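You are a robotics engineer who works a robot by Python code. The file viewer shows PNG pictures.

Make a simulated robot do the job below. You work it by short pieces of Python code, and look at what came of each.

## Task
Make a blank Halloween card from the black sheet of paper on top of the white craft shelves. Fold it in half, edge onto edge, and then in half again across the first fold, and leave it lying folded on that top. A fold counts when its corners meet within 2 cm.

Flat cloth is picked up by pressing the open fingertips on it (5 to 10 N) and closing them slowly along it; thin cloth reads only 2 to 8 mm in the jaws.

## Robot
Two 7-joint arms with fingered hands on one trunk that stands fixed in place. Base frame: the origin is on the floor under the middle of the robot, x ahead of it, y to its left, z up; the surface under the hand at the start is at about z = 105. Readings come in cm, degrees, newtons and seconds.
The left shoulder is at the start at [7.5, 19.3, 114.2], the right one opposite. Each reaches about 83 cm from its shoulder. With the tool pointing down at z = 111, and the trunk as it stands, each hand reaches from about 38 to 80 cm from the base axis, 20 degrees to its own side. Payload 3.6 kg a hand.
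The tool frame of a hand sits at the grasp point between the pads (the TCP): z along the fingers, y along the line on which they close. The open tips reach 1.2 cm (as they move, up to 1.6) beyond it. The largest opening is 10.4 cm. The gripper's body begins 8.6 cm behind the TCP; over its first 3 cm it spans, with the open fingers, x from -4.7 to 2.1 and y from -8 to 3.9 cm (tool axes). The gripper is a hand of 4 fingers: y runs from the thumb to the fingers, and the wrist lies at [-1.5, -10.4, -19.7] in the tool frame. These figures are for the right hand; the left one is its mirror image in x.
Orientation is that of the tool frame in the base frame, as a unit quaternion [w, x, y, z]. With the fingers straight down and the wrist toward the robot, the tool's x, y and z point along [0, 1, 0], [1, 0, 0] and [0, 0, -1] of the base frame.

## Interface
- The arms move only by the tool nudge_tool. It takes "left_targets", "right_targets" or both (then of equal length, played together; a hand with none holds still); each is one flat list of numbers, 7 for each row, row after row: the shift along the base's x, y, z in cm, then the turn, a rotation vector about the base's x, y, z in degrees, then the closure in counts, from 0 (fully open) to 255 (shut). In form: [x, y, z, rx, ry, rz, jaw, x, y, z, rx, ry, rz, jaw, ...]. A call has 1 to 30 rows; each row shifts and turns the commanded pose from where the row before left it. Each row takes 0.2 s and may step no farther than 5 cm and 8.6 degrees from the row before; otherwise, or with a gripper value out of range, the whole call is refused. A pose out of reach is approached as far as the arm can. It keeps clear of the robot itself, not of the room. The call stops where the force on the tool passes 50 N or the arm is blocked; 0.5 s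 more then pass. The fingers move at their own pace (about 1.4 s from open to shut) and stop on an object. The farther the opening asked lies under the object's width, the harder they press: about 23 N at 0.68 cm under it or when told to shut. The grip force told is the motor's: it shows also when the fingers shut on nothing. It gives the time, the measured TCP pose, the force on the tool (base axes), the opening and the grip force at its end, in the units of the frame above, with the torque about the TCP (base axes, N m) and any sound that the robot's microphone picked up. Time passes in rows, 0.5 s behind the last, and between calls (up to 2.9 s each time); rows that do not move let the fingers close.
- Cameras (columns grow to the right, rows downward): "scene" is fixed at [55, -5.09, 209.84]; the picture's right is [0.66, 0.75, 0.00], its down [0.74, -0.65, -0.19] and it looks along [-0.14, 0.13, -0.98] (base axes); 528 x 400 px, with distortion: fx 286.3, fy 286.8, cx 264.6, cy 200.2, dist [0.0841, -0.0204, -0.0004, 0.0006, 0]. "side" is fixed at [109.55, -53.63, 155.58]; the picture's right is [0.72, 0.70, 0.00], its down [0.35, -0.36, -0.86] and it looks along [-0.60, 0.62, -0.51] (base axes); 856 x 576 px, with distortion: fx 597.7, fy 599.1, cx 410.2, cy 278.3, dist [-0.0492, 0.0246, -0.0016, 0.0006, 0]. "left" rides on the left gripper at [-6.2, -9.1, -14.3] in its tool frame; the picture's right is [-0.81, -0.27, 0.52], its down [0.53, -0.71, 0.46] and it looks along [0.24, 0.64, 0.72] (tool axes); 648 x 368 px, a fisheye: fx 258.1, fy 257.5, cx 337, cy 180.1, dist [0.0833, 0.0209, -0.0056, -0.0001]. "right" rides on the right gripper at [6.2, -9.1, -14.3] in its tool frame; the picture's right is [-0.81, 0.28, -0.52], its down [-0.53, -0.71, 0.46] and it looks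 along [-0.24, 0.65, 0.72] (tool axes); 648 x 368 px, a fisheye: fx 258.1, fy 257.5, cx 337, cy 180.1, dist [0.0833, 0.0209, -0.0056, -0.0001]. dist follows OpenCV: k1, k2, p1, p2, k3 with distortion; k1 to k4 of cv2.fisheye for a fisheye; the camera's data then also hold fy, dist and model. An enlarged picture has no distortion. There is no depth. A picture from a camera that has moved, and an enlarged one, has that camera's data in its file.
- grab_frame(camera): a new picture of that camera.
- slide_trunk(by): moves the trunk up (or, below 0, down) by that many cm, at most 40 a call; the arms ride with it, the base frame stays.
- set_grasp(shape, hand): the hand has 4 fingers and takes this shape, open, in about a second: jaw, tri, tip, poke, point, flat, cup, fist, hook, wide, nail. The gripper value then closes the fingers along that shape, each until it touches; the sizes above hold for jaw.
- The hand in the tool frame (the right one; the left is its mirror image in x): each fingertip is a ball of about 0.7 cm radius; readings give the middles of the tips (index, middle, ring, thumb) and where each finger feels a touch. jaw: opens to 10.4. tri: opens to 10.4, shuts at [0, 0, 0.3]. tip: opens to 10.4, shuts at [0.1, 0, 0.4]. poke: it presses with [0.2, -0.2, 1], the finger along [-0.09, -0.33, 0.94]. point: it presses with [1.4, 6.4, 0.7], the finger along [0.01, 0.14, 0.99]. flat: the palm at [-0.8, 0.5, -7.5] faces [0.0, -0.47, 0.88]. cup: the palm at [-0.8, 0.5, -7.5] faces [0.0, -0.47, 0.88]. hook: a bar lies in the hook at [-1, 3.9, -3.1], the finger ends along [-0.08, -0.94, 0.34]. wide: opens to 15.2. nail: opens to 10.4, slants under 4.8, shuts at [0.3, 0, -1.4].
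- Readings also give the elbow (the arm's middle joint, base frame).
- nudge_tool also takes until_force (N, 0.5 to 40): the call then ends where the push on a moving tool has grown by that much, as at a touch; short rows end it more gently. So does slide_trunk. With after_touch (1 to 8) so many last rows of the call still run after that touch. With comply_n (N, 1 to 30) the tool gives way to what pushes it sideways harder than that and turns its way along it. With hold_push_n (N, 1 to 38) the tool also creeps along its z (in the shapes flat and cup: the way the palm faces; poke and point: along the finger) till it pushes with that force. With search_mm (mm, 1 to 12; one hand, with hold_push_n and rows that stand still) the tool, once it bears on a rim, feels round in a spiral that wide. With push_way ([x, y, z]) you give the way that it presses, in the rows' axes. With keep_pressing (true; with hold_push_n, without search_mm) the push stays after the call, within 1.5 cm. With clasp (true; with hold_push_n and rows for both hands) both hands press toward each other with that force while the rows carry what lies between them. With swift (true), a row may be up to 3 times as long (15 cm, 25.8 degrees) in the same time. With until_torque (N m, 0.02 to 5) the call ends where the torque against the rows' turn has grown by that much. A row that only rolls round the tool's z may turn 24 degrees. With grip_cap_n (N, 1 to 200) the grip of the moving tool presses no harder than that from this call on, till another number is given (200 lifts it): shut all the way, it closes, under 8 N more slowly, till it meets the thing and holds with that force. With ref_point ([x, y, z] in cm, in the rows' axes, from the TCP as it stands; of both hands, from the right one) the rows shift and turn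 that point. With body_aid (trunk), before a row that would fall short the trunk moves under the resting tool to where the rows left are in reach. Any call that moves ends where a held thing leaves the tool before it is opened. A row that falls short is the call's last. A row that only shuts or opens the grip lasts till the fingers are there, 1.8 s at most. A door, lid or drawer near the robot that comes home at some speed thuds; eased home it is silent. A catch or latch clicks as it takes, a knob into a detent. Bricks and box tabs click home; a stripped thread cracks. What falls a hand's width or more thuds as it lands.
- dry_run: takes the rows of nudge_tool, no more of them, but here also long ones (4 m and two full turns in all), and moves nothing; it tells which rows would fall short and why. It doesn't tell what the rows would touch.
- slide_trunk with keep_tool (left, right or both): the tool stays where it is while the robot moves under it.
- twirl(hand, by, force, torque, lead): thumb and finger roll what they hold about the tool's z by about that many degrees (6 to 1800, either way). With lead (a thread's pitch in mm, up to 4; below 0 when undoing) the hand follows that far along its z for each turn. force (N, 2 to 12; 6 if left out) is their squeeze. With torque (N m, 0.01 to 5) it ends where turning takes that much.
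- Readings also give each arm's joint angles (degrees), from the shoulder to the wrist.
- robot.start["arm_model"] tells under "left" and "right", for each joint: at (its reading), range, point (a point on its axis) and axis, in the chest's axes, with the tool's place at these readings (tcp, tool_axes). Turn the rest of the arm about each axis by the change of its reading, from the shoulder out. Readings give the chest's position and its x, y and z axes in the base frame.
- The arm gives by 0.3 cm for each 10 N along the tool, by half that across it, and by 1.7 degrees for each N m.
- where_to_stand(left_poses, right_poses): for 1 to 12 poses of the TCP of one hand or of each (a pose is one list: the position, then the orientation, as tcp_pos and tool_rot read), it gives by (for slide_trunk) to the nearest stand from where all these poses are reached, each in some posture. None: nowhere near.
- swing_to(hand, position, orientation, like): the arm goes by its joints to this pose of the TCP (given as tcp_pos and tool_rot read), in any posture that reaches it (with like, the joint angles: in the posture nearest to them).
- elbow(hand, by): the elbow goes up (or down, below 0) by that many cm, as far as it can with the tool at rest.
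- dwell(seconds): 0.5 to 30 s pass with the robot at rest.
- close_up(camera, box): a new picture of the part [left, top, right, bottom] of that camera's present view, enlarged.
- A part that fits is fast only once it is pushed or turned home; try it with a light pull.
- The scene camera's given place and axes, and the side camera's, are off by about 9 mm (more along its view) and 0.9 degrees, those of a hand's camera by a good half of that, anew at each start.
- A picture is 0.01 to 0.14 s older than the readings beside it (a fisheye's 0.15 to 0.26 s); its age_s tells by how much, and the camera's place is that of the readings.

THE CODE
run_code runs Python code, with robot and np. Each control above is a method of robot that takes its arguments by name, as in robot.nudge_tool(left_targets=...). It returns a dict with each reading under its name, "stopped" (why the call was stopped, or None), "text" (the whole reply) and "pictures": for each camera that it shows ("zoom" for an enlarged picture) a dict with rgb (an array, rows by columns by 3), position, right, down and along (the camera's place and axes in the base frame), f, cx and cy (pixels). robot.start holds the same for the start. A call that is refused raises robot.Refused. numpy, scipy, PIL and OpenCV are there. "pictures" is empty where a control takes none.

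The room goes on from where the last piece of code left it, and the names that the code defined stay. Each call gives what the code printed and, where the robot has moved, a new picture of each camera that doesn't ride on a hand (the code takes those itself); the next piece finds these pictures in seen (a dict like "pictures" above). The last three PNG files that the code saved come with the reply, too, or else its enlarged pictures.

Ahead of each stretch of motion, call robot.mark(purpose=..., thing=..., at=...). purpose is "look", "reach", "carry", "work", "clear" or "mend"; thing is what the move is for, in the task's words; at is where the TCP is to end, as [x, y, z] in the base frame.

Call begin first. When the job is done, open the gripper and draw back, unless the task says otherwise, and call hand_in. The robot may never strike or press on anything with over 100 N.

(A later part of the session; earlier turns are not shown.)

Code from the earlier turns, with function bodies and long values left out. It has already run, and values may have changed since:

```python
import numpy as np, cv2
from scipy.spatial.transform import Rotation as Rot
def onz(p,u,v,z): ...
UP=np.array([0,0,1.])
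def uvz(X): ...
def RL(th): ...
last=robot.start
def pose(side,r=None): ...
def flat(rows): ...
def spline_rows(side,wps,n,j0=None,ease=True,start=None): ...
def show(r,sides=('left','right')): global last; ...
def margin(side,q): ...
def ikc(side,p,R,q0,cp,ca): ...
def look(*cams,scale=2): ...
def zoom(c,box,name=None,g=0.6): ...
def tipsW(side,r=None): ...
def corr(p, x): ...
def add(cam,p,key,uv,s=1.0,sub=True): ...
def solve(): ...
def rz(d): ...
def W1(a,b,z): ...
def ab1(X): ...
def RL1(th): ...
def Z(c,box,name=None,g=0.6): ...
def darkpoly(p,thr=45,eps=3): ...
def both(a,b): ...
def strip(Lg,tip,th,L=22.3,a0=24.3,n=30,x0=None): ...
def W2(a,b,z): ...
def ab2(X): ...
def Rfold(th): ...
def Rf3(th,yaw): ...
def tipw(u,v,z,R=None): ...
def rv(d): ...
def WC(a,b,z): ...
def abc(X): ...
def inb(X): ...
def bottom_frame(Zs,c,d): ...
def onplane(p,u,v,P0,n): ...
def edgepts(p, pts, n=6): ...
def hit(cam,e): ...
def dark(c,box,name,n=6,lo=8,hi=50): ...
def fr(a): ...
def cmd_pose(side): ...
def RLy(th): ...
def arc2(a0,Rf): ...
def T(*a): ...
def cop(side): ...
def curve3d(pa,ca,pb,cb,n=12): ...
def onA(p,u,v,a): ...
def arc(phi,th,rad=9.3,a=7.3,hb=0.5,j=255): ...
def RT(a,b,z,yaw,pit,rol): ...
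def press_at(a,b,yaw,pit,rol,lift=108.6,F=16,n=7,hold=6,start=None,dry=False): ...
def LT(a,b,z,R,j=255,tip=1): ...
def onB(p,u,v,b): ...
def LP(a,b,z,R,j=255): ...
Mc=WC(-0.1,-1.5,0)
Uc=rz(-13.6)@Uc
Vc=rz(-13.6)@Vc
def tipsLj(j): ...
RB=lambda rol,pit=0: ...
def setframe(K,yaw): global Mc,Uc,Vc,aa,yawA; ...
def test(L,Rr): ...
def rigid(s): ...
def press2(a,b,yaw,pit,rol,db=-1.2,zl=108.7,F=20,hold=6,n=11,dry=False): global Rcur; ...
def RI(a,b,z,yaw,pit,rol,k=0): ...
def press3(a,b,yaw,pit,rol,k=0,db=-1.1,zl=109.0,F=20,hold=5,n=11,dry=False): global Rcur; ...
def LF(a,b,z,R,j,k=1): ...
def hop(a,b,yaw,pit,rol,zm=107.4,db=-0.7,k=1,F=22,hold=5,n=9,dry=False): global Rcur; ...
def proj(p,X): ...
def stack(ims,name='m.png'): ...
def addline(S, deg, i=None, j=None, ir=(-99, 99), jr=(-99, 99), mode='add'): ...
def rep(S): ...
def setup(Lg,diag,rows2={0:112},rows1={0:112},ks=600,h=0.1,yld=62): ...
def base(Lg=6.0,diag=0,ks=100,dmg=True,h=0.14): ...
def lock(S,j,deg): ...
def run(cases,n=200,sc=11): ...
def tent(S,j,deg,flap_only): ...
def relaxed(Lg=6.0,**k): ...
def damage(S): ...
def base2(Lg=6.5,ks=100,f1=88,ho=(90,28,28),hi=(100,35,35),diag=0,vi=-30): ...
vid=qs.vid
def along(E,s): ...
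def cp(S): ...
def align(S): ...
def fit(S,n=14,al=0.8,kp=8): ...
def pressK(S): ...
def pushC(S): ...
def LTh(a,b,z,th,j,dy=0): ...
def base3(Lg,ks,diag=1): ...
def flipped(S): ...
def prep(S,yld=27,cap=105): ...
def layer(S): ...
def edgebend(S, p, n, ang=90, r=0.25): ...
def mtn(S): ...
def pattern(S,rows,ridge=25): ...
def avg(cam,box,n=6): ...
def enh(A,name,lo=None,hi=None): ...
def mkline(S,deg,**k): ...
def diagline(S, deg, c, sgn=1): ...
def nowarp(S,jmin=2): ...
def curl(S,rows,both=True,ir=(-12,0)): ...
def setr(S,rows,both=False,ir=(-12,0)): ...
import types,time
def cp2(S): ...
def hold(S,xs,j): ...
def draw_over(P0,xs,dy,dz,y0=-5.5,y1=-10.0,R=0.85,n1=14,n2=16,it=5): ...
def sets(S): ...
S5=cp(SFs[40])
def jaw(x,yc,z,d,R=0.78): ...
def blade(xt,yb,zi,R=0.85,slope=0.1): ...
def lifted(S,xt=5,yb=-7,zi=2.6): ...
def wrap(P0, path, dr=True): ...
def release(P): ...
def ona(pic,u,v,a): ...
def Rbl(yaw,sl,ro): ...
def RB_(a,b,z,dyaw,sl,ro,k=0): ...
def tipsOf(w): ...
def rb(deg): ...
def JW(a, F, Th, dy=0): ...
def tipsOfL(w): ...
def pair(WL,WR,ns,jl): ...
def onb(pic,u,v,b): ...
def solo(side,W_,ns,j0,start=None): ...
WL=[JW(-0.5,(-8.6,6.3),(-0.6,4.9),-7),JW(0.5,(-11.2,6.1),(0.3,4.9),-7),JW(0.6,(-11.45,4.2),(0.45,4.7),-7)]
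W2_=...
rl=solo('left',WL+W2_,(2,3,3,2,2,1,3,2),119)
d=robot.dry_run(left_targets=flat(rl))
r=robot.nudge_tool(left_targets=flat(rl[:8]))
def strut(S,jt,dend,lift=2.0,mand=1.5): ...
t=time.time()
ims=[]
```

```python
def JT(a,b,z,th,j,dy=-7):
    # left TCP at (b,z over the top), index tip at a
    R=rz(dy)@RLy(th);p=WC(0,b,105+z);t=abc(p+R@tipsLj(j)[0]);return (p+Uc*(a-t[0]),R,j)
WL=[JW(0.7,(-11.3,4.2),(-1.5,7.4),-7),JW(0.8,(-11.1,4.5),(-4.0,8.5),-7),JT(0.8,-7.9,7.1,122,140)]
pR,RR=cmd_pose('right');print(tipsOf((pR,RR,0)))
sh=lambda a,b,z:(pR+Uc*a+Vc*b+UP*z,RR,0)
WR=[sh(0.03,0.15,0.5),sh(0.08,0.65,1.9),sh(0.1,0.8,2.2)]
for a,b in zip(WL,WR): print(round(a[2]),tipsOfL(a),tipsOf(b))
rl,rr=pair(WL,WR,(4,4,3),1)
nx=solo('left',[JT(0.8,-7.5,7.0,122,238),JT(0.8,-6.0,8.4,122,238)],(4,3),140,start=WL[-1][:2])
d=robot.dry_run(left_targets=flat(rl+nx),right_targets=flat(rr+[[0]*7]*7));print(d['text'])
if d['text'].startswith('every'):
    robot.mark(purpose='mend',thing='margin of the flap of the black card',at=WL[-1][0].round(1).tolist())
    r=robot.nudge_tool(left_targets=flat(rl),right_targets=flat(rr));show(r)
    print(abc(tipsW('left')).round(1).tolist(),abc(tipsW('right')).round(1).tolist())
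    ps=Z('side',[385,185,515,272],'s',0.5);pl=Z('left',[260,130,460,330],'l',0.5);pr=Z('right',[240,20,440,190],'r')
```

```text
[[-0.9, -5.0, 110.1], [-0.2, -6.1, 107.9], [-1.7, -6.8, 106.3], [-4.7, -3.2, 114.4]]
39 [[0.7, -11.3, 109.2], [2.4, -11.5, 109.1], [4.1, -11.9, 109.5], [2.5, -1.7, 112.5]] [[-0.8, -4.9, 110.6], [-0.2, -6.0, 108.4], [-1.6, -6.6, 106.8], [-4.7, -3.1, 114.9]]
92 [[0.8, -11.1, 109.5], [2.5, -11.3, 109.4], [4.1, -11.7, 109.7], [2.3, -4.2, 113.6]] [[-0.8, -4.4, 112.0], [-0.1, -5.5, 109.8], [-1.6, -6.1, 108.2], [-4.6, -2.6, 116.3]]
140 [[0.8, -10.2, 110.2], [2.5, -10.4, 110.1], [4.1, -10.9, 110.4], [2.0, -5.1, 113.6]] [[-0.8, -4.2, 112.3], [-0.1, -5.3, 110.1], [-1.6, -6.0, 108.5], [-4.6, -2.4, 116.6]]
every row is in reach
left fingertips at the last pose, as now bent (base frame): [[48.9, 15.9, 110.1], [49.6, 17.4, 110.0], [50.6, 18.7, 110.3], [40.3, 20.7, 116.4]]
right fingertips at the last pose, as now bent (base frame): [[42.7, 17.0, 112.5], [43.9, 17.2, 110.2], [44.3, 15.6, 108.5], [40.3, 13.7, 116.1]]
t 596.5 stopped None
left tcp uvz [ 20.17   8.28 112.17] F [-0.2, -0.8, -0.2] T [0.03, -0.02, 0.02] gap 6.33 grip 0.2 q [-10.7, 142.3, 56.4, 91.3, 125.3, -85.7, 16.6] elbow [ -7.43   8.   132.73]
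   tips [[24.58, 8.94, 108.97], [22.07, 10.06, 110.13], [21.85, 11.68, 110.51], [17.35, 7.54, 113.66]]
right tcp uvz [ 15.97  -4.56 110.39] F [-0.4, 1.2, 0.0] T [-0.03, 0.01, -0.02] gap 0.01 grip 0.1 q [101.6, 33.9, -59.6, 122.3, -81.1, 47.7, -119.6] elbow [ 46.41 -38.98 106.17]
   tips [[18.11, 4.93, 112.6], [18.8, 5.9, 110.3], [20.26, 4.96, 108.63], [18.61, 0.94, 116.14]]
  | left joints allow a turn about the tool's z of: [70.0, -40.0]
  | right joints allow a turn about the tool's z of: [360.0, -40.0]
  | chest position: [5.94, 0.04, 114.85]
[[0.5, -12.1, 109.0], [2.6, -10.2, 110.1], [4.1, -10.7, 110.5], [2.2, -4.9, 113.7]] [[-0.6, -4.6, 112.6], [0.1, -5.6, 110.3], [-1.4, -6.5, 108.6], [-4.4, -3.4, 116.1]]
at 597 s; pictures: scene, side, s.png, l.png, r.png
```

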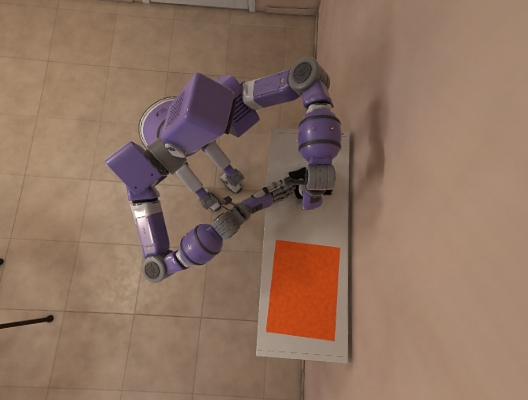

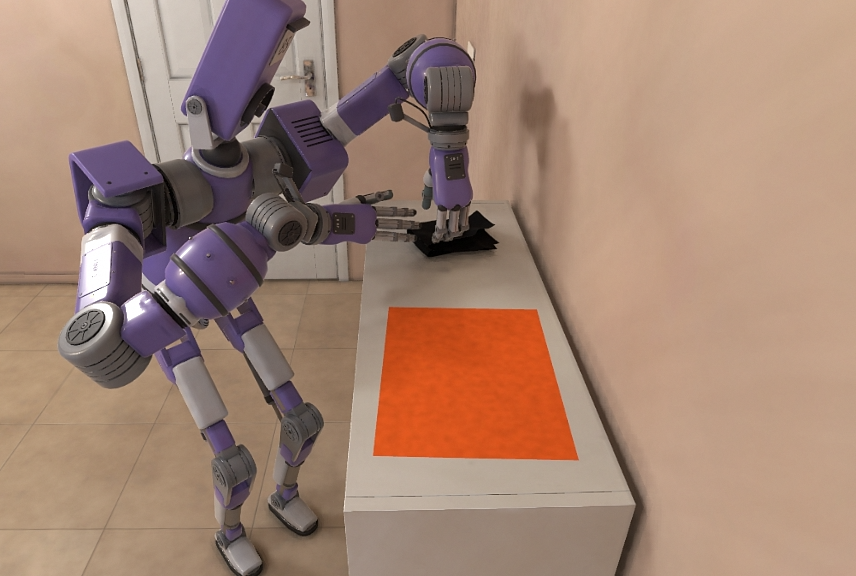

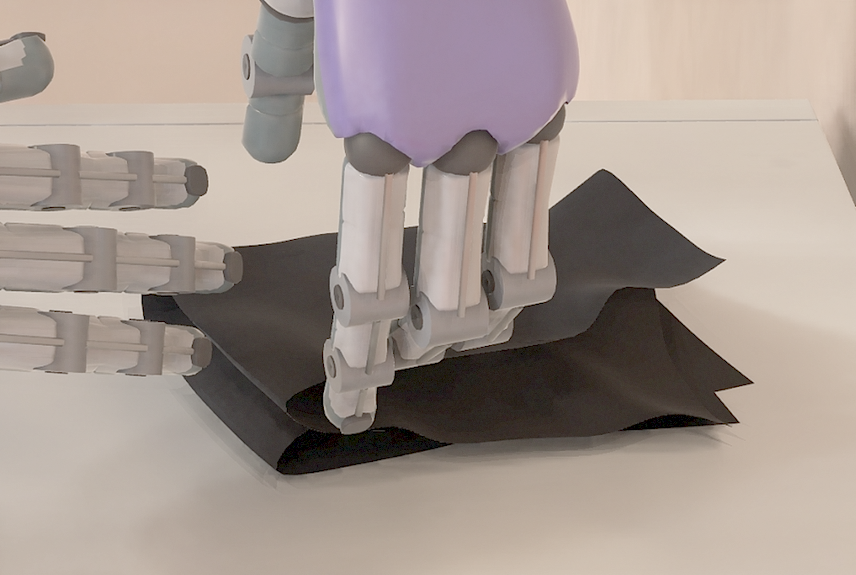

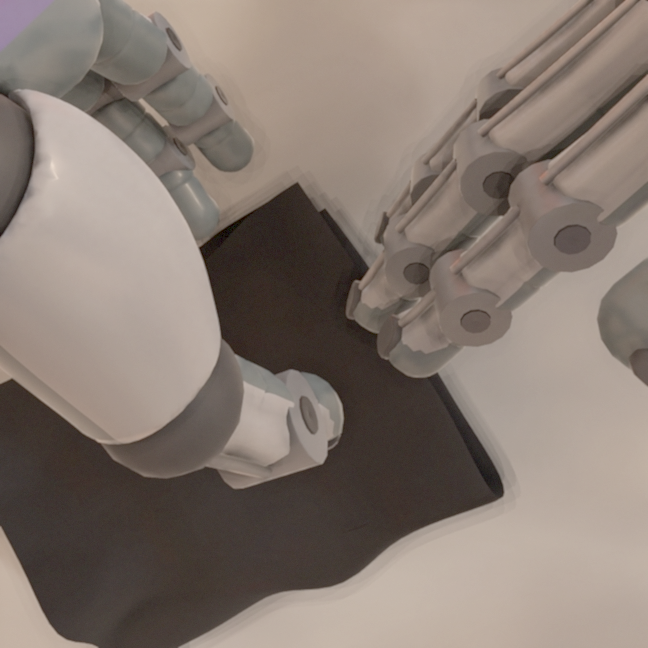

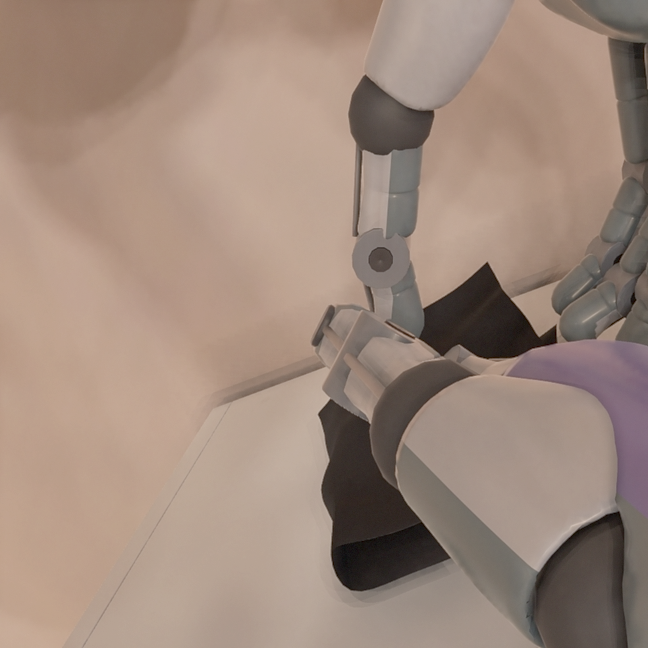

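```python
print('K',T((pl,503,494),(pr,349,590)))
print('M1',T((ps,275,468),(pl,325,209)))
print('M2',T((ps,286,406),(pl,298,183)))
print('ridge',T((ps,604,169),(pr,487,263)))
print('hinge L',[abc(onz(pl,u,v,106.0)).round(1).tolist() for u,v in ((503,494),(410,532),(340,585),(180,645))])
for b in (-10.0,-10.7):
    print('outer edge',[onb(ps,u,v,b) for u,v in ((286,406),(325,383),(450,356),(520,347),(585,330))])
    print('inner edge',[onb(ps,u,v,b) for u,v in ((315,432),(390,427),(445,444),(560,438))])
for nm,uv in dict(D=(753,382),B=(739,423)).items():
    print(nm,[abc(onz(ps,*uv,z)).round(1).tolist() for z in (105.1,105.5)])
print('L edge',[abc(onz(pl,u,v,z)).round(1).tolist() for u,v,z in ((298,183,107.7),(250,214,108.3),(207,258,108.5),(200,246,106.6))])
print(last['text'])
```

```text
K ([1.2, 1.1, 105.8], [0.35, 0.35])
M1 ([0.2, -8.5, 105.4], [0.03, 0.03])
M2 ([-0.1, -9.5, 107.8], [0.06, 0.06])
ridge ([9.3, -9.7, 111.9], [0.89, 0.89])
hinge L [[1.2, 1.4, 106.0], [4.3, 0.9, 106.0], [7.2, 1.0, 106.0], [13.3, -0.1, 106.0]]
outer edge [[-0.3, -10.0, 108.1], [0.9, -10.0, 108.5], [4.7, -10.0, 108.4], [7.0, -10.0, 108.2], [9.0, -10.0, 108.3]]
inner edge [[0.6, -10.0, 107.1], [2.9, -10.0, 106.7], [4.7, -10.0, 105.8], [8.4, -10.0, 105.1]]
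outer edge [[-0.7, -10.7, 108.5], [0.5, -10.7, 108.9], [4.3, -10.7, 108.9], [6.5, -10.7, 108.6], [8.6, -10.7, 108.7]]
inner edge [[0.2, -10.7, 107.6], [2.5, -10.7, 107.2], [4.3, -10.7, 106.2], [8.0, -10.7, 105.5]]
D [[15.1, -9.7, 105.1], [14.6, -10.3, 105.5]]
B [[13.3, -11.6, 105.1], [12.8, -12.2, 105.5]]
L edge [[-0.1, -9.5, 107.7], [1.5, -9.6, 108.3], [3.3, -9.4, 108.5], [4.0, -10.0, 106.6]]
time: 596.5
left_tcp_pos: [46.59, 18.11, 112.17]
left_tool_rot: [-0.234, 0.814, 0.51, -0.147]
left_contact_force: [-0.2, -0.8, -0.2]
left_ft_torque: [0.03, -0.02, 0.02]
left_finger_gap: 6.33
left_grip_force: 0.2
left_shape: jaw
left_fingertips: [[-0.65, 5.44, 0.37], [1.15, 3.06, 0.49], [2.76, 3.08, 0.03], [0.11, -3.26, 0.29]]
left_joint angles: [-10.7, 142.3, 56.4, 91.3, 125.3, -85.7, 16.6]
left_elbow: [26.12, 36.62, 132.73]
right_tcp_pos: [34.8, 11.52, 110.39]
right_tool_rot: [-0.473, 0.338, 0.788, 0.201]
right_contact_force: [-0.4, 1.2, 0.0]
right_ft_torque: [-0.03, 0.01, -0.02]
right_finger_gap: 0.01
right_grip_force: 0.1
right_shape: flat
right_fingertips: [[1.25, 9.59, -2.4], [-1.07, 10.61, -1.88], [-3.26, 9.77, -2.43], [4.01, 5.63, -4.73]]
right_joint angles: [101.6, 33.9, -59.6, 122.3, -81.1, 47.7, -119.6]
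right_elbow: [33.82, -34.42, 106.17]
left joints allow a turn about the tool's z of: [70.0, -40.0]
right joints allow a turn about the tool's z of: [360.0, -40.0]
trunk travel left (down, up): [-37.2, 16.4]
chest position: [5.94, 0.04, 114.85]
chest axes: [[0.863, 0.0, -0.5051], [0.0, 1.0, 0.0], [0.5051, 0.0, 0.863]]
at 597 s; pictures: none, as the robot has not moved
```

```python
setframe(WC(1.1,1.3,0),65.2)
print(abc(tipsW('right')).round(2).tolist(),abc(tipsW('left')).round(2).tolist())
def LH(a,b,z,th,j,dy=0,ro=4): return LF(a,b,105+z,rb(ro)@rz(dy)@RLy(th),j,0)
WL=[LH(2.2,-12.3,4.4,120,110),LH(3.2,-12.3,2.5,120,150)]
WR=[RB_(-2.0,-6.3,110.8,0,13,40,0),RB_(-2.6,-6.8,108.9,0,13,12,0)]
for a,b in zip(WL,WR): print(round(a[2]),tipsOfL(a),tipsOf(b))
p,R=pose('left');rl=solo('left',WL,(4,4),110,start=(p,R));rr=solo('right',WR,(4,4),0)
nx=solo('left',[LH(3.2,-9.8,2.5,120,150),LH(3.2,-8.9,5.5,120,150),LH(3.2,-7.0,8.3,120,200)],(3,3,3),150,start=WL[-1][:2])
d=robot.dry_run(left_targets=flat(rl+nx),right_targets=flat(rr+[[0]*7]*9));print(d['text'])
```

```text
[[-1.05, -6.0, 112.6], [-0.34, -6.96, 110.3], [-1.69, -8.06, 108.63], [-5.0, -5.25, 116.14]] [[0.78, -13.39, 108.97], [2.62, -11.34, 110.13], [4.22, -11.63, 110.51], [1.67, -6.08, 113.66]]
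110 [[2.2, -12.3, 109.4], [3.9, -12.3, 109.2], [5.6, -12.5, 109.4], [3.1, -5.9, 113.1]] [[-2.0, -6.3, 110.8], [-1.2, -8.1, 109.2], [-2.5, -9.6, 108.0], [-6.1, -3.4, 114.1]]
150 [[3.2, -12.3, 107.5], [4.9, -12.3, 107.3], [6.6, -12.5, 107.5], [4.0, -7.3, 110.4]] [[-2.6, -6.8, 108.9], [-1.6, -9.1, 108.3], [-2.7, -11.0, 107.9], [-7.1, -3.2, 110.6]]
every row is in reach
left fingertips at the last pose, as now bent (base frame): [[47.1, 19.9, 112.2], [47.3, 21.6, 112.4], [48.2, 22.9, 112.5], [42.0, 23.0, 115.7]]
right fingertips at the last pose, as now bent (base frame): [[43.0, 15.5, 109.1], [45.4, 15.4, 108.4], [47.0, 13.6, 108.3], [38.7, 12.7, 110.9]]
at 597 s; pictures: scene, side
```

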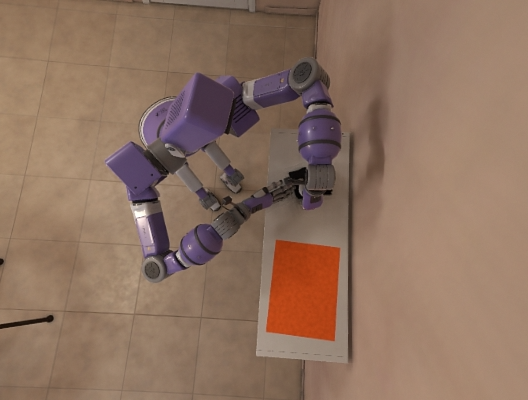

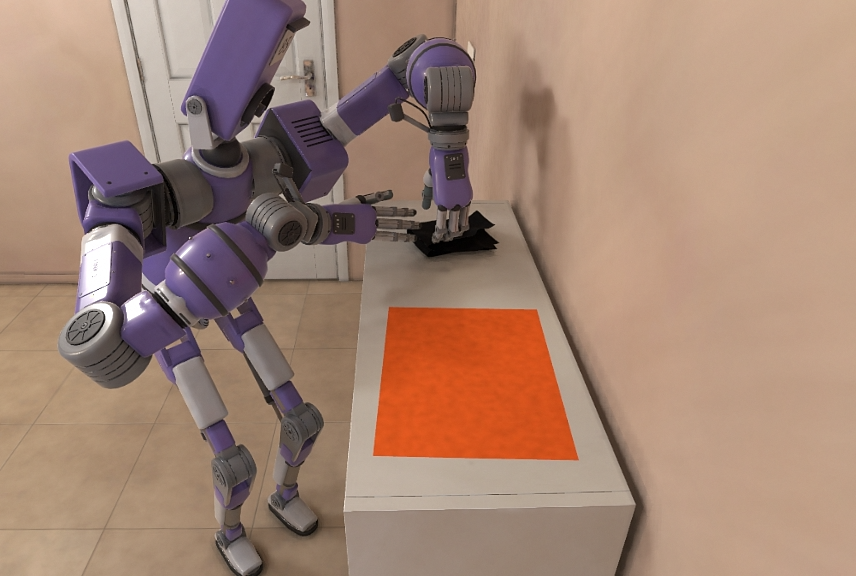

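```python
robot.mark(purpose='mend',thing='free edge of the top layer of the black card',at=WL[-1][0].round(1).tolist())
r=robot.nudge_tool(left_targets=flat(rl),right_targets=flat(rr),grip_cap_n=8);show(r)
print(abc(tipsW('left')).round(1).tolist(),abc(tipsW('right')).round(1).tolist(),last['left_fingertips'])
ps=Z('side',[385,185,515,272],'s',0.5);pl=Z('left',[260,130,460,330],'l',0.5);pr=Z('right',[240,20,440,190],'r')
```

```text
t 599.5 stopped None
left tcp uvz [ 20.38  11.   109.06] F [0.5, 0.0, 0.5] T [0.03, 0.02, -0.01] gap 4.24 grip 0.1 q [-15.7, 138.0, 56.6, 90.3, 123.1, -81.8, 13.7] elbow [ -7.83   9.44 129.89]
   tips [[22.7, 10.98, 107.42], [22.21, 12.61, 107.23], [21.94, 14.22, 107.3], [17.89, 10.33, 110.22]]
right tcp uvz [ 21.91  -4.67 104.16] F [-0.2, 0.1, 0.6] T [-0.02, -0.03, 0.02] gap 0.01 grip 0.1 q [112.0, 36.3, -68.0, 128.2, -103.3, 58.1, -143.0] elbow [ 47.39 -39.45 110.69]
   tips [[19.36, 3.62, 109.06], [21.21, 5.28, 108.36], [23.6, 4.94, 108.24], [18.15, -1.29, 110.84]]
  | left joints allow a turn about the tool's z of: [70.0, -60.0]
  | right joints allow a turn about the tool's z of: [350.0, -10.0]
  | chest position: [5.77, 0.02, 114.88]
[[3.3, -12.2, 107.4], [5.0, -12.3, 107.2], [6.6, -12.5, 107.3], [4.2, -7.4, 110.2]] [[-2.7, -6.8, 109.1], [-1.7, -9.1, 108.4], [-2.7, -11.2, 108.2], [-7.0, -4.1, 110.8]] [[-0.62, 2.75, 0.35], [1.09, 2.81, 0.4], [2.7, 2.93, 0.13], [0.05, -2.82, 0.29]]
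at 599 s; pictures: scene, side, s.png, l.png, r.png
```

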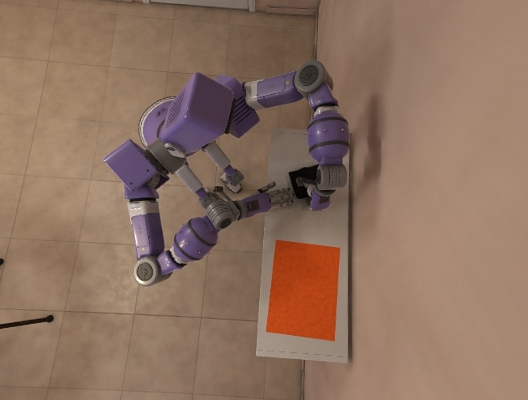

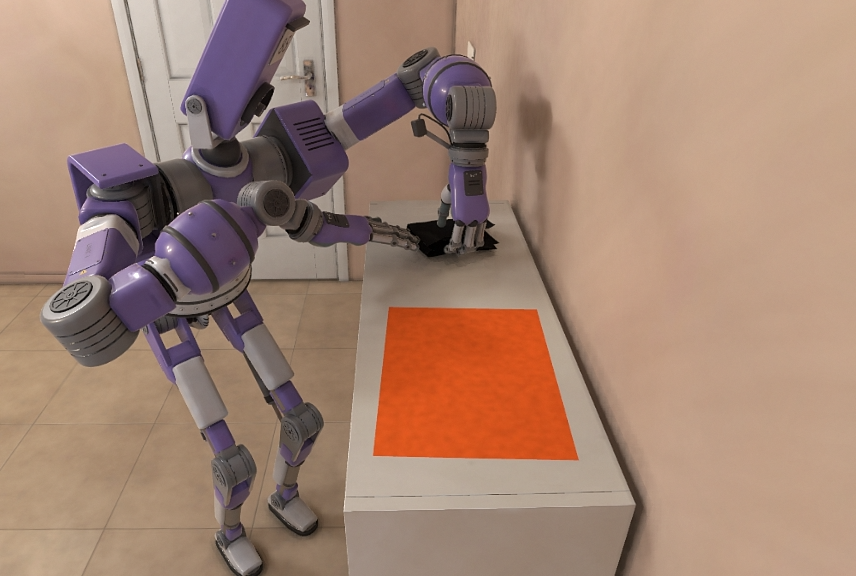

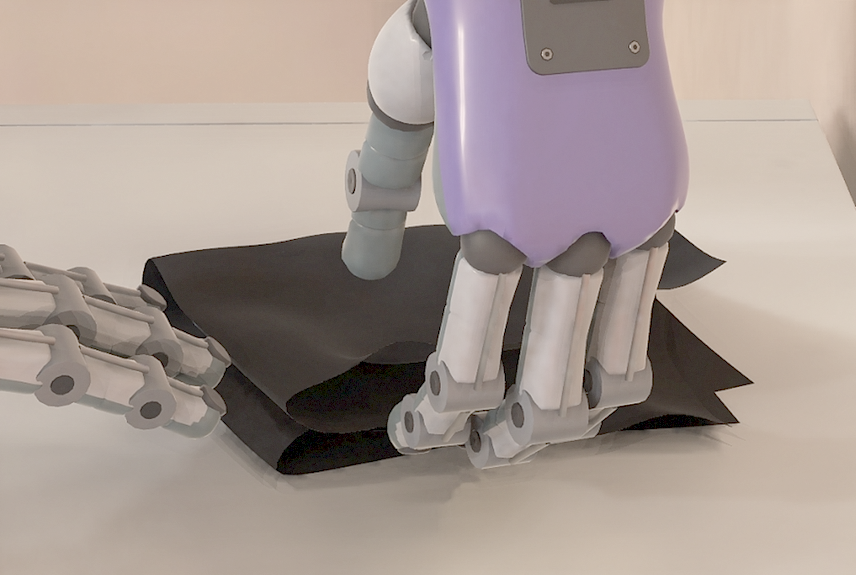

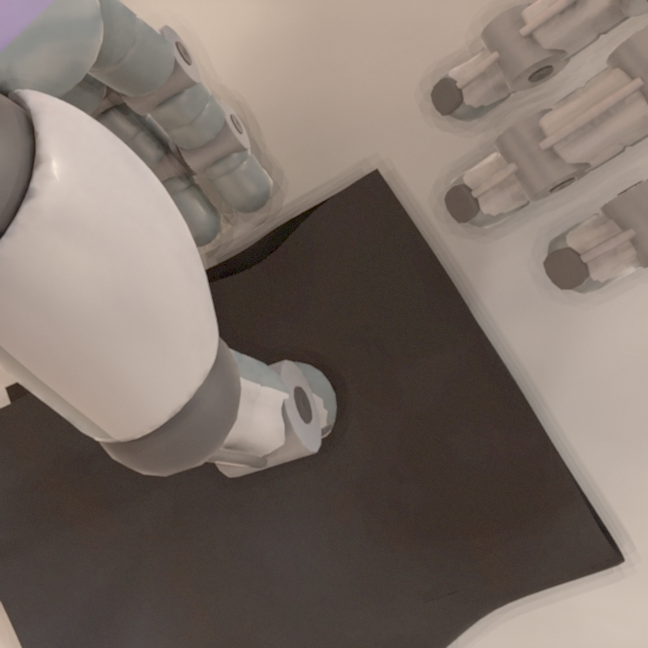

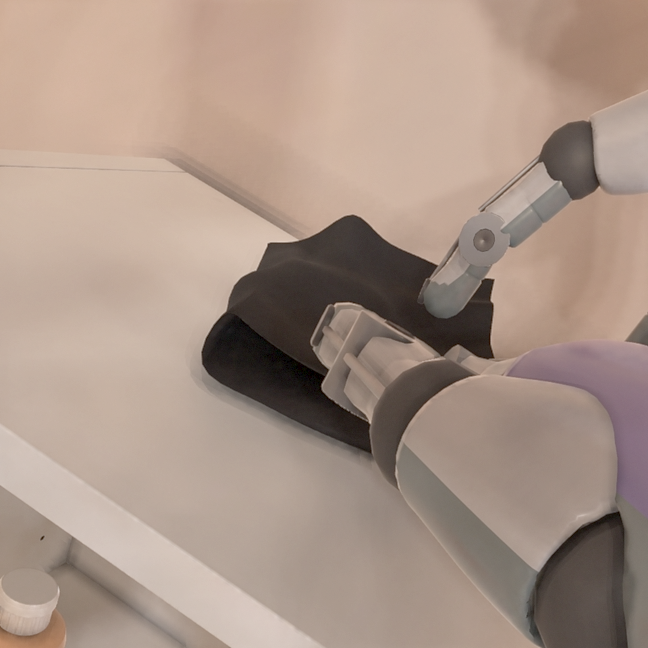

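```python
print('M2',T((ps,286,406),(pl,378,170)))
print(curve3d(pl,[(378,170),(330,199),(295,230),(262,262),(210,283)],ps,[(286,406),(325,383),(365,362),(430,361),(520,347)],7).round(1))
print(curve3d(pl,[(330,197),(270,235),(208,268)],ps,[(315,432),(385,428),(445,444),(560,438)],5).round(1))
for t_ in tipsW('left'): print(abc(t_).round(1),np.round(proj(pl,t_),0),np.round(proj(ps,t_),0))
```

```text
M2 ([-0.1, -10.8, 107.8], [0.13, 0.13])
[[ -0.1 -10.8 107.8   0.1]
 [  0.6 -10.7 108.    0. ]
 [  1.4 -10.7 108.3   0. ]
 [  2.2 -10.5 108.5   0. ]
 [  3.1 -10.3 108.3   0. ]
 [  4.  -10.4 108.2   0. ]
 [  4.9 -10.5 108.2   0. ]]
[[  1.2 -10.9 106.8   0. ]
 [  2.2 -10.9 106.7   0. ]
 [  3.2 -10.9 106.5   0. ]
 [  4.3 -11.  106.    0. ]
 [  5.5 -11.1 105.8   0. ]]
[  3.3 -12.2 107.4] [235. 195.] [420. 421.]
[  5.  -12.3 107.2] [185. 226.] [478. 417.]
[  6.6 -12.5 107.3] [133. 249.] [537. 408.]
[  4.2  -7.4 110.2] [278. 399.] [379. 249.]
at 599 s; pictures: none, as the robot has not moved
```

```python
WL=[LH(3.1,-10.6,2.4,120,150),LH(3.1,-9.5,2.45,120,150),LH(3.0,-9.2,4.5,120,150),LH(2.9,-8.5,6.3,120,150),LH(2.9,-7.6,7.7,120,150)]
rl=solo('left',WL,(2,2,3,2,3),150)
d=robot.dry_run(left_targets=flat(rl));print(d['text'])
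if d['text'].startswith('every'):
    robot.mark(purpose='mend',thing='lift the flap of the black card',at=WL[-1][0].round(1).tolist())
    r=robot.nudge_tool(left_targets=flat(rl));show(r,('left',))
    print(abc(tipsW('left')).round(1).tolist(),abc(tipsW('right')).round(1).tolist(),last['left_fingertips'])
    ps=Z('side',[385,185,515,272],'s',0.5);pl=Z('left',[260,130,460,330],'l',0.5);pr=Z('right',[240,20,440,190],'r')
```

```text
every row is in reach
left fingertips at the last pose, as now bent (base frame): [[45.9, 20.0, 112.6], [46.6, 21.5, 112.5], [47.5, 22.9, 112.6], [41.8, 22.7, 115.5]]
t 602.4 stopped None
left tcp uvz [ 16.08   9.28 114.35] F [-0.2, -0.1, -0.2] T [0.0, -0.03, 0.01] gap 4.36 grip 0.0 q [-6.8, 133.3, 57.3, 94.6, 126.2, -89.1, 15.1] elbow [-12.33   8.81 131.28]
   tips [[18.41, 9.25, 112.72], [17.92, 10.88, 112.54], [17.66, 12.49, 112.6], [13.58, 8.52, 115.48]]
  | left joints allow a turn about the tool's z of: [80.0, -70.0]
  | chest position: [5.8, 0.04, 114.87]
[[3.0, -7.6, 112.7], [4.7, -7.7, 112.5], [6.3, -7.9, 112.6], [3.8, -2.8, 115.5]] [[-2.6, -6.8, 109.0], [-1.6, -9.1, 108.3], [-2.7, -11.2, 108.2], [-6.9, -4.2, 110.8]] [[-0.62, 2.75, 0.35], [1.09, 2.81, 0.4], [2.7, 2.93, 0.13], [-0.04, -2.83, 0.32]]
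at 603 s; pictures: scene, side, s.png, l.png, r.png
```

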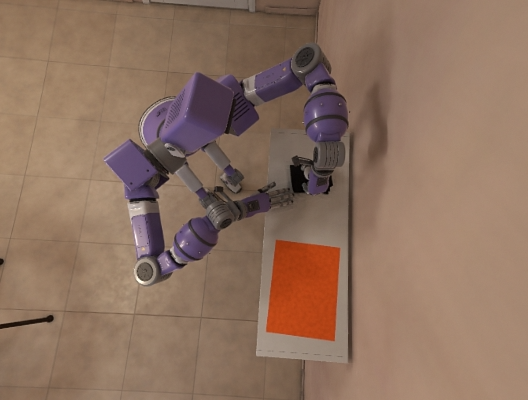

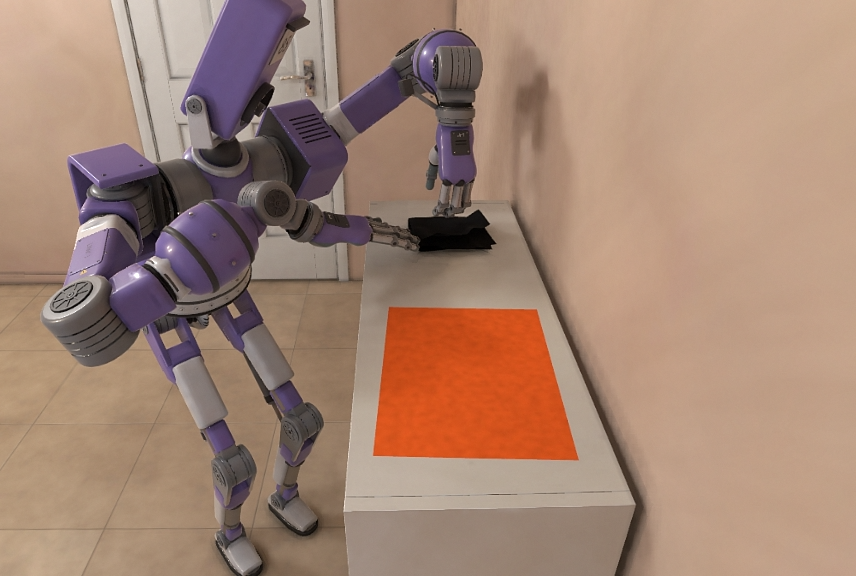

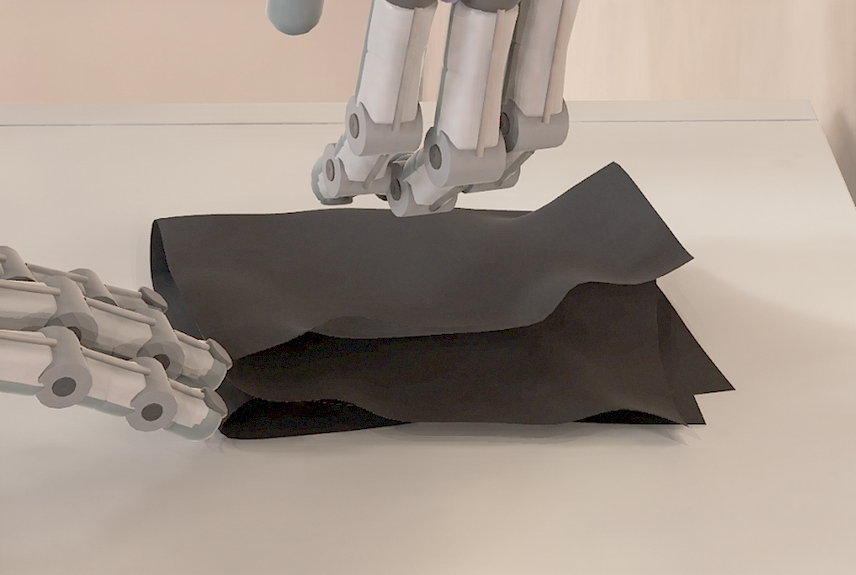

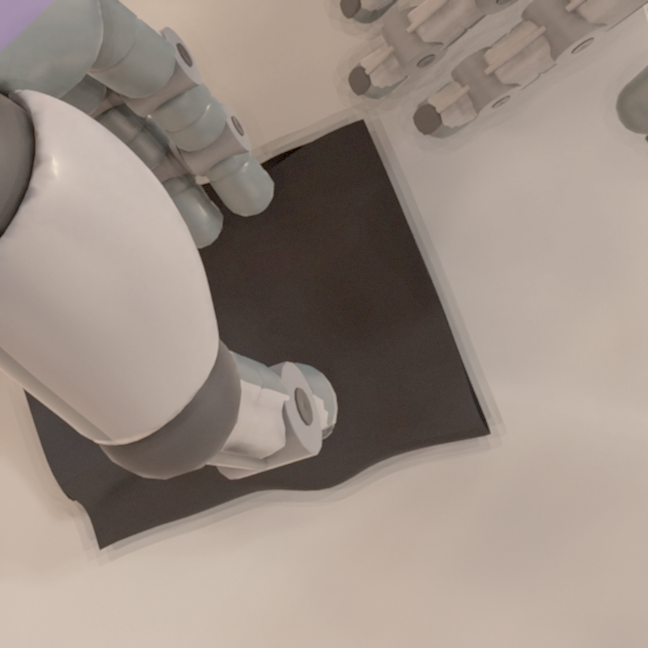

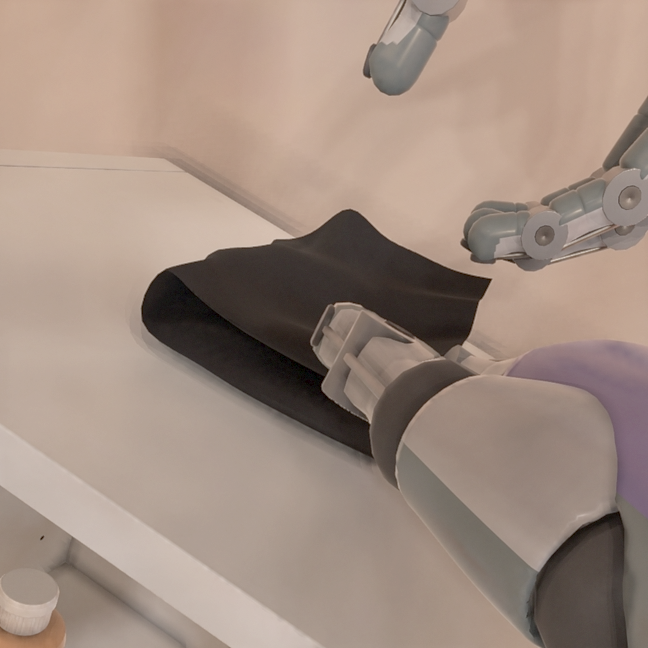

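```python
print('K',T((pl,490,434),(pr,142,316)),'Ho',T((pl,100,549),(pr,275,240)))
print('M2',T((ps,226,368),(pl,362,120)))
print('C',T((ps,694,258),(pr,490,279)),'ridge',T((ps,615,162),(pr,349,210)))
for nm,uv in dict(D=(736,390),A=(706,424),B=(689,427),M1=(220,432)).items():
    print(nm,[abc(onz(ps,*uv,z)).round(1).tolist() for z in (105.1,105.5)])
P=cp2(prep(S5));P.kp=P.kc*0.1;P.ye=-99
basep={vid(-i,-j):tuple(P.X[vid(-i,-j)]) for i,j in((2,3),(6,3),(2,5))}
vs=[vid(-2,8),vid(-3,8)];X0=P.X[vs].copy();c=np.array([0,0,1.5]);ims=[];th00=P.th0.copy()
for an in np.radians(np.linspace(4,48,14)):
    Rm=Rot.from_rotvec([-an,0,0]).as_matrix()
    P.pins={**basep,**{v:(np.nan,np.nan,(Rm@(x-c)+c)[2]) for v,x in zip(vs,X0)}};P.it(5,mx=0.35)
P.it(30,mx=0.3);print(rep(P),np.degrees(np.abs(P.th0-th00)).max())
for i in (-3,0,1,2,3,4): print(i,[P.X[vid(i,j)].round(1).tolist() for j in (3,5,7,9)])
print('A',[P.X[vid(3,-j)].round(1).tolist() for j in (3,5,7,9)])
stack([P.draw(sc=11,sz=(300,260))])
```

```text
K ([1.2, 2.1, 106.1], [0.4, 0.4]) Ho ([15.2, -0.6, 106.6], [0.31, 0.31])
M2 ([-0.8, -8.2, 107.8], [0.12, 0.12])
C ([12.1, -10.7, 110.0], [0.02, 0.02]) ridge ([13.4, -3.6, 109.7], [0.05, 0.05])
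D [[14.3, -9.8, 105.1], [13.9, -10.5, 105.5]]
A [[12.6, -11.3, 105.1], [12.2, -12.0, 105.5]]
B [[12.0, -11.3, 105.1], [11.6, -12.0, 105.5]]
M1 [[-0.2, -6.8, 105.1], [-0.5, -7.5, 105.5]]
({'A': [14.1, -10.7, 0.2], 'B': [13.8, -11.3, 5.0], 'C': [14.5, -3.8, 12.1], 'D': [14.7, -9.9, -0.0], 'M1': [-0.4, -9.5, 0.6], 'M2': [0.2, -7.3, 9.9], 'K': [-0.3, 0.6, 1.5], 'Ho': [14.9, -0.1, 1.5], 'Hi': [15.0, -1.1, 1.5]}, {'AD': 1.0, 'BC': 10.4, 'AB': 4.8, 'CD': 13.6, 'BD': 5.3, 'AC': 13.8, 'MM': 9.6, 'top': np.float64(12.1)}) 0.0014280796595086483
-3 [[3.4, -1.4, 4.7], [3.4, -2.8, 6.8], [3.4, -4.2, 9.0], [3.5, -5.8, 11.0]]
0 [[-0.3, -1.9, 4.4], [-0.1, -3.7, 6.2], [0.0, -5.5, 8.1], [0.2, -7.3, 9.9]]
1 [[0.9, -2.2, 4.1], [0.9, -4.1, 5.7], [1.1, -5.9, 7.5], [1.3, -7.7, 9.3]]
2 [[2.0, -2.6, 3.7], [2.0, -4.6, 5.2], [2.1, -6.5, 6.9], [2.2, -8.3, 8.7]]
3 [[3.3, -2.8, 3.4], [3.1, -5.0, 4.7], [3.1, -6.9, 6.3], [3.3, -8.7, 8.1]]
4 [[4.5, -3.1, 3.1], [4.3, -5.3, 4.3], [4.2, -7.3, 5.8], [4.3, -9.2, 7.6]]
A [[3.4, -2.1, 0.9], [3.3, -4.5, 1.5], [3.1, -7.0, 2.0], [2.9, -9.5, 2.4]]
at 603 s; pictures: m.png
```

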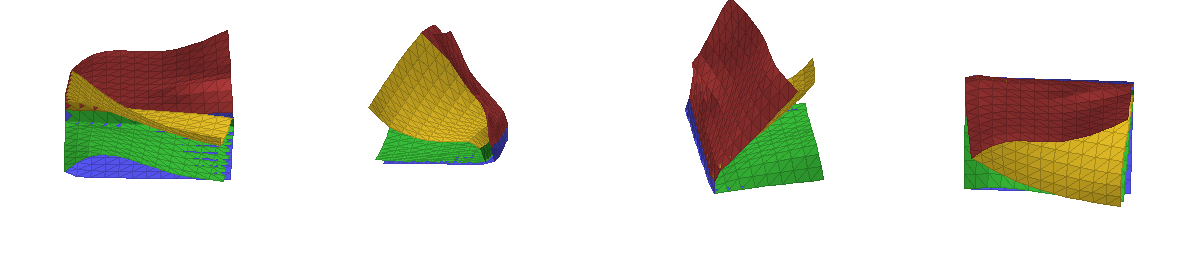

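```python
setframe(WC(1.0,2.3,0),55.2);print(uvz(Mc))
print(abc(tipsW('right')).round(2).tolist(),abc(tipsW('left')).round(2).tolist())
WR=[RB_(-0.8,-8.0,110.6,6,15,6,2),RB_(2.5,-2.0,110.9,2,17,2,2),RB_(5.0,1.5,109.0,0,17,0,2),RB_(6.3,1.3,106.5,0,16,0,2)]
WL=[LH(3.0,-11.5,6.2,120,170),LH(3.2,-12.3,4.0,121,195),LH(3.3,-12.2,2.6,121,195)]
rr=spline_rows('right',WR,14,start=cmd_pose('right'));rl=spline_rows('left',WL,14,j0=150,start=cmd_pose('left'))
for a in WL: print(tipsOfL(a))
for a in WR: print(tipsOf(a))
d=robot.dry_run(left_targets=flat(rl),right_targets=flat(rr));print(d['text'])
```

```text
[9.58 4.33 0.  ]
[[-2.0, -9.6, 109.01], [-0.61, -11.67, 108.31], [-1.27, -13.98, 108.18], [-6.7, -7.73, 110.8]] [[3.66, -9.42, 112.72], [5.34, -9.16, 112.54], [6.98, -9.13, 112.6], [3.6, -4.54, 115.48]]
[[3.0, -11.5, 111.2], [4.7, -11.5, 111.0], [6.4, -11.7, 111.2], [3.8, -7.2, 113.7]]
[[3.2, -12.3, 109.0], [4.9, -12.2, 108.8], [6.6, -12.5, 109.0], [3.9, -9.0, 111.1]]
[[3.3, -12.2, 107.6], [5.0, -12.1, 107.4], [6.7, -12.4, 107.6], [4.0, -8.9, 109.7]]
[[-1.2, -3.7, 111.1], [0.1, -5.9, 110.7], [-0.8, -8.0, 110.6], [-6.1, -0.6, 112.6]]
[[2.3, 2.3, 111.1], [3.5, 0.1, 110.8], [2.5, -2.0, 110.9], [-2.4, 5.8, 112.6]]
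[[4.9, 5.8, 109.1], [6.0, 3.5, 108.9], [5.0, 1.5, 109.0], [0.3, 9.5, 110.4]]
[[6.2, 5.6, 106.6], [7.3, 3.3, 106.4], [6.3, 1.3, 106.5], [1.6, 9.3, 107.8]]
right hand would fall short: row 13 (row 13: the arm would meet the other arm; short by 1.1 cm and 0.0 degrees; the last pose is in reach with the trunk moved by -5.0 cm; with body_aid the robot looks for a place from which the rows are in reach)
left fingertips at the last pose, as now bent (base frame): [[48.6, 17.6, 107.1], [49.5, 19.0, 107.0], [50.6, 20.2, 107.0], [45.0, 21.1, 110.1]]
right fingertips at the last pose, as now bent (base frame): [[35.1, 30.9, 106.8], [37.6, 30.5, 106.6], [38.9, 28.5, 106.9], [30.3, 28.9, 108.3]]
at 603 s; pictures: scene, side
```

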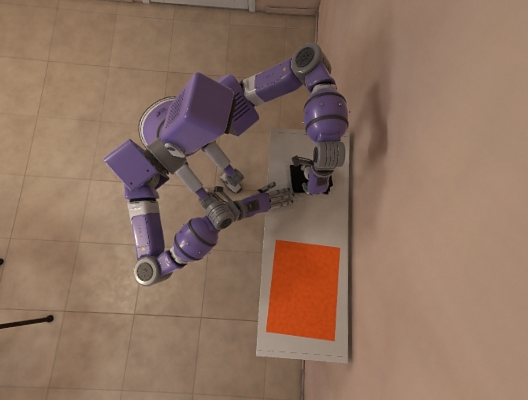

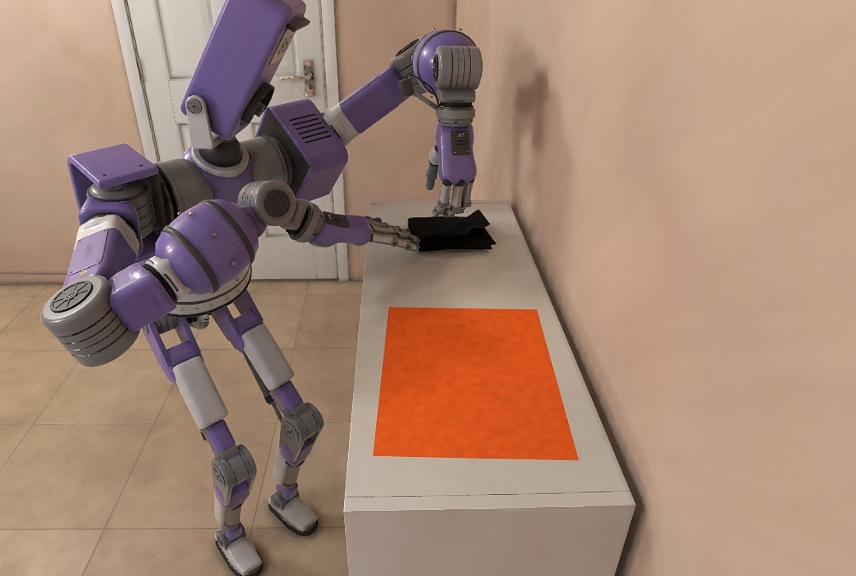

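```python
for dy,sl,a in ((15,28,4.8),(10,22,5.0),(20,30,4.5)):
    WR=[RB_(-0.8,-8.5,110.9,12,19,6,2),RB_(2.3,-2.5,111.2,dy,sl-3,2,2),RB_(4.0,1.5,109.2,dy,sl,0,2),RB_(a,1.2,106.7,dy,sl,0,2)]
    rr=spline_rows('right',WR,14,start=cmd_pose('right'))
    nx=solo('left',[LH(3.3,-9.2,2.5,121,195),LH(3.2,-8.6,5.5,121,195),LH(3.1,-6.2,9.3,121,195)],(3,3,3),195,start=WL[-1][:2])
    d=robot.dry_run(left_targets=flat(rl+nx),right_targets=flat(rr+[[0]*7]*9));print(dy,sl,tipsOf(WR[-1]),d['text'][:260])
```

```text
15 28 [[3.6, 5.3, 106.8], [5.2, 3.4, 106.4], [4.8, 1.2, 106.7], [-1.5, 7.8, 109.0]] every row is in reach
left fingertips at the last pose, as now bent (base frame): [[43.5, 20.9, 113.8], [44.5, 22.3, 113.7], [45.6, 23.5, 113.8], [40.0, 24.3, 116.8]]
right fingertips at the last pose, as now bent (base frame): [[33.8, 28.7, 107.0], [36.3, 28.
10 22 [[4.1, 5.4, 106.8], [5.6, 3.4, 106.5], [5.0, 1.2, 106.7], [-0.9, 8.3, 108.5]] every row is in reach
left fingertips at the last pose, as now bent (base frame): [[43.5, 20.9, 113.8], [44.5, 22.3, 113.7], [45.6, 23.5, 113.8], [40.0, 24.3, 116.8]]
right fingertips at the last pose, as now bent (base frame): [[34.0, 29.1, 107.0], [36.6, 29.
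20 30 [[2.9, 5.2, 106.8], [4.7, 3.4, 106.3], [4.5, 1.2, 106.7], [-2.2, 7.3, 109.1]] every row is in reach
left fingertips at the last pose, as now bent (base frame): [[43.5, 20.9, 113.8], [44.5, 22.3, 113.7], [45.6, 23.5, 113.8], [40.0, 24.3, 116.8]]
right fingertips at the last pose, as now bent (base frame): [[33.5, 28.1, 107.0], [36.0, 28.
at 603 s; pictures: scene, side
```

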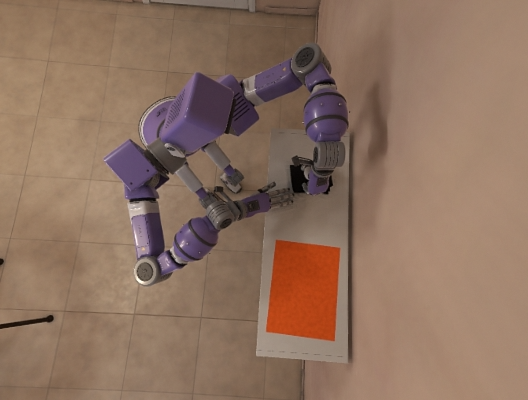

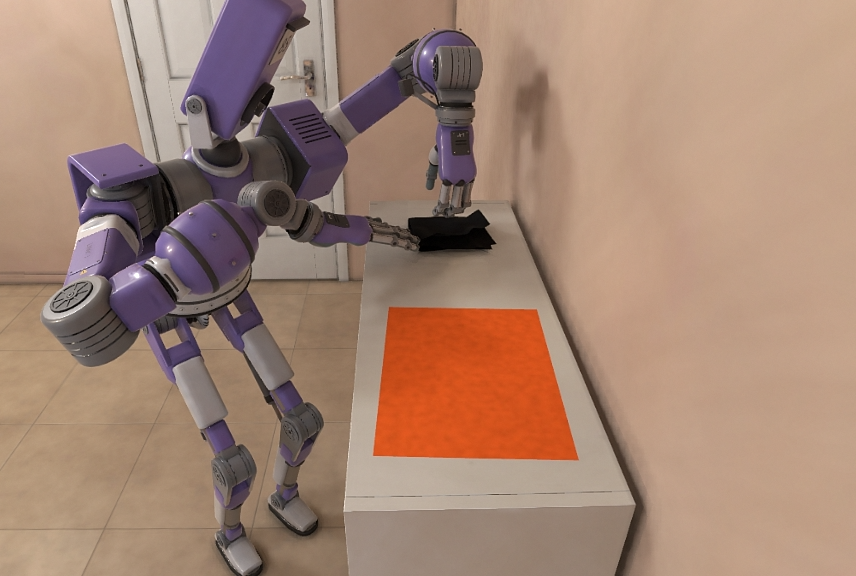

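```python
WR=[RB_(-0.8,-8.5,110.9,10,17,6,2),RB_(2.3,-2.5,111.2,9,20,2,2),RB_(4.2,1.7,109.2,9,22,0,2),RB_(5.0,1.35,106.7,9,22,0,2)]
WL=[LH(3.2,-11.5,6.2,120,170),LH(3.5,-12.3,4.0,121,195,0,6),LH(3.6,-12.2,2.6,121,195,0,7)]
rr=spline_rows('right',WR,14,start=cmd_pose('right'));rl=spline_rows('left',WL,14,j0=150,start=cmd_pose('left'))
d=robot.dry_run(left_targets=flat(rl),right_targets=flat(rr));print(d['text'][:200])
if d['text'].startswith('every'):
    robot.mark(purpose='mend',thing='hinge and top layer of the black card',at=WL[-1][0].round(1).tolist())
    r=robot.nudge_tool(left_targets=flat(rl),right_targets=flat(rr));show(r)
    print(abc(tipsW('left')).round(1).tolist(),abc(tipsW('right')).round(1).tolist(),last['left_fingertips'])
    ps=Z('side',[375,185,505,272],'s',0.5);pl=Z('left',[260,130,500,368],'l',0.5);pr=Z('right',[260,20,460,190],'r')
```

```text
every row is in reach
left fingertips at the last pose, as now bent (base frame): [[48.7, 17.9, 107.1], [49.7, 19.3, 106.9], [50.8, 20.5, 106.9], [45.3, 21.4, 110.0]]
right fingertips at the last pose
t 605.8 stopped None
left tcp uvz [ 19.5   10.14 108.86] F [0.9, 0.1, 1.4] T [0.0, 0.01, 0.0] gap 2.39 grip 0.1 q [-17.7, 137.0, 58.6, 90.1, 126.0, -83.8, 4.4] elbow [ -8.22  10.43 129.3 ]
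   tips [[20.91, 9.67, 107.56], [20.84, 11.22, 107.32], [20.85, 12.96, 107.51], [17.68, 10.0, 109.6]]
right tcp uvz [  7.13  -0.63 103.6 ] F [-0.6, -0.2, 0.0] T [0.0, -0.01, 0.03] gap 0.01 grip 0.3 q [127.0, 2.5, -78.4, 120.7, -114.0, 72.5, -120.9] elbow [ 38.63 -23.65 117.93]
   tips [[3.26, 7.9, 107.01], [5.18, 9.59, 106.59], [7.53, 9.37, 107.04], [1.84, 3.1, 108.91]]
  | left joints allow a turn about the tool's z of: [70.0, -70.0]
  | right joints allow a turn about the tool's z of: [50.0, -30.0]
  | chest position: [5.77, 0.03, 114.92]
[[3.7, -12.0, 107.6], [5.3, -12.1, 107.3], [7.0, -12.3, 107.5], [4.5, -8.8, 109.6]] [[4.4, 5.8, 107.0], [5.8, 3.6, 106.6], [5.3, 1.3, 107.0], [-0.2, 7.8, 108.9]] [[-0.51, 1.85, 0.49], [1.06, 2.0, 0.45], [2.74, 2.02, -0.03], [0.03, -1.95, 0.3]]
at 606 s; pictures: scene, side, s.png, l.png, r.png
```

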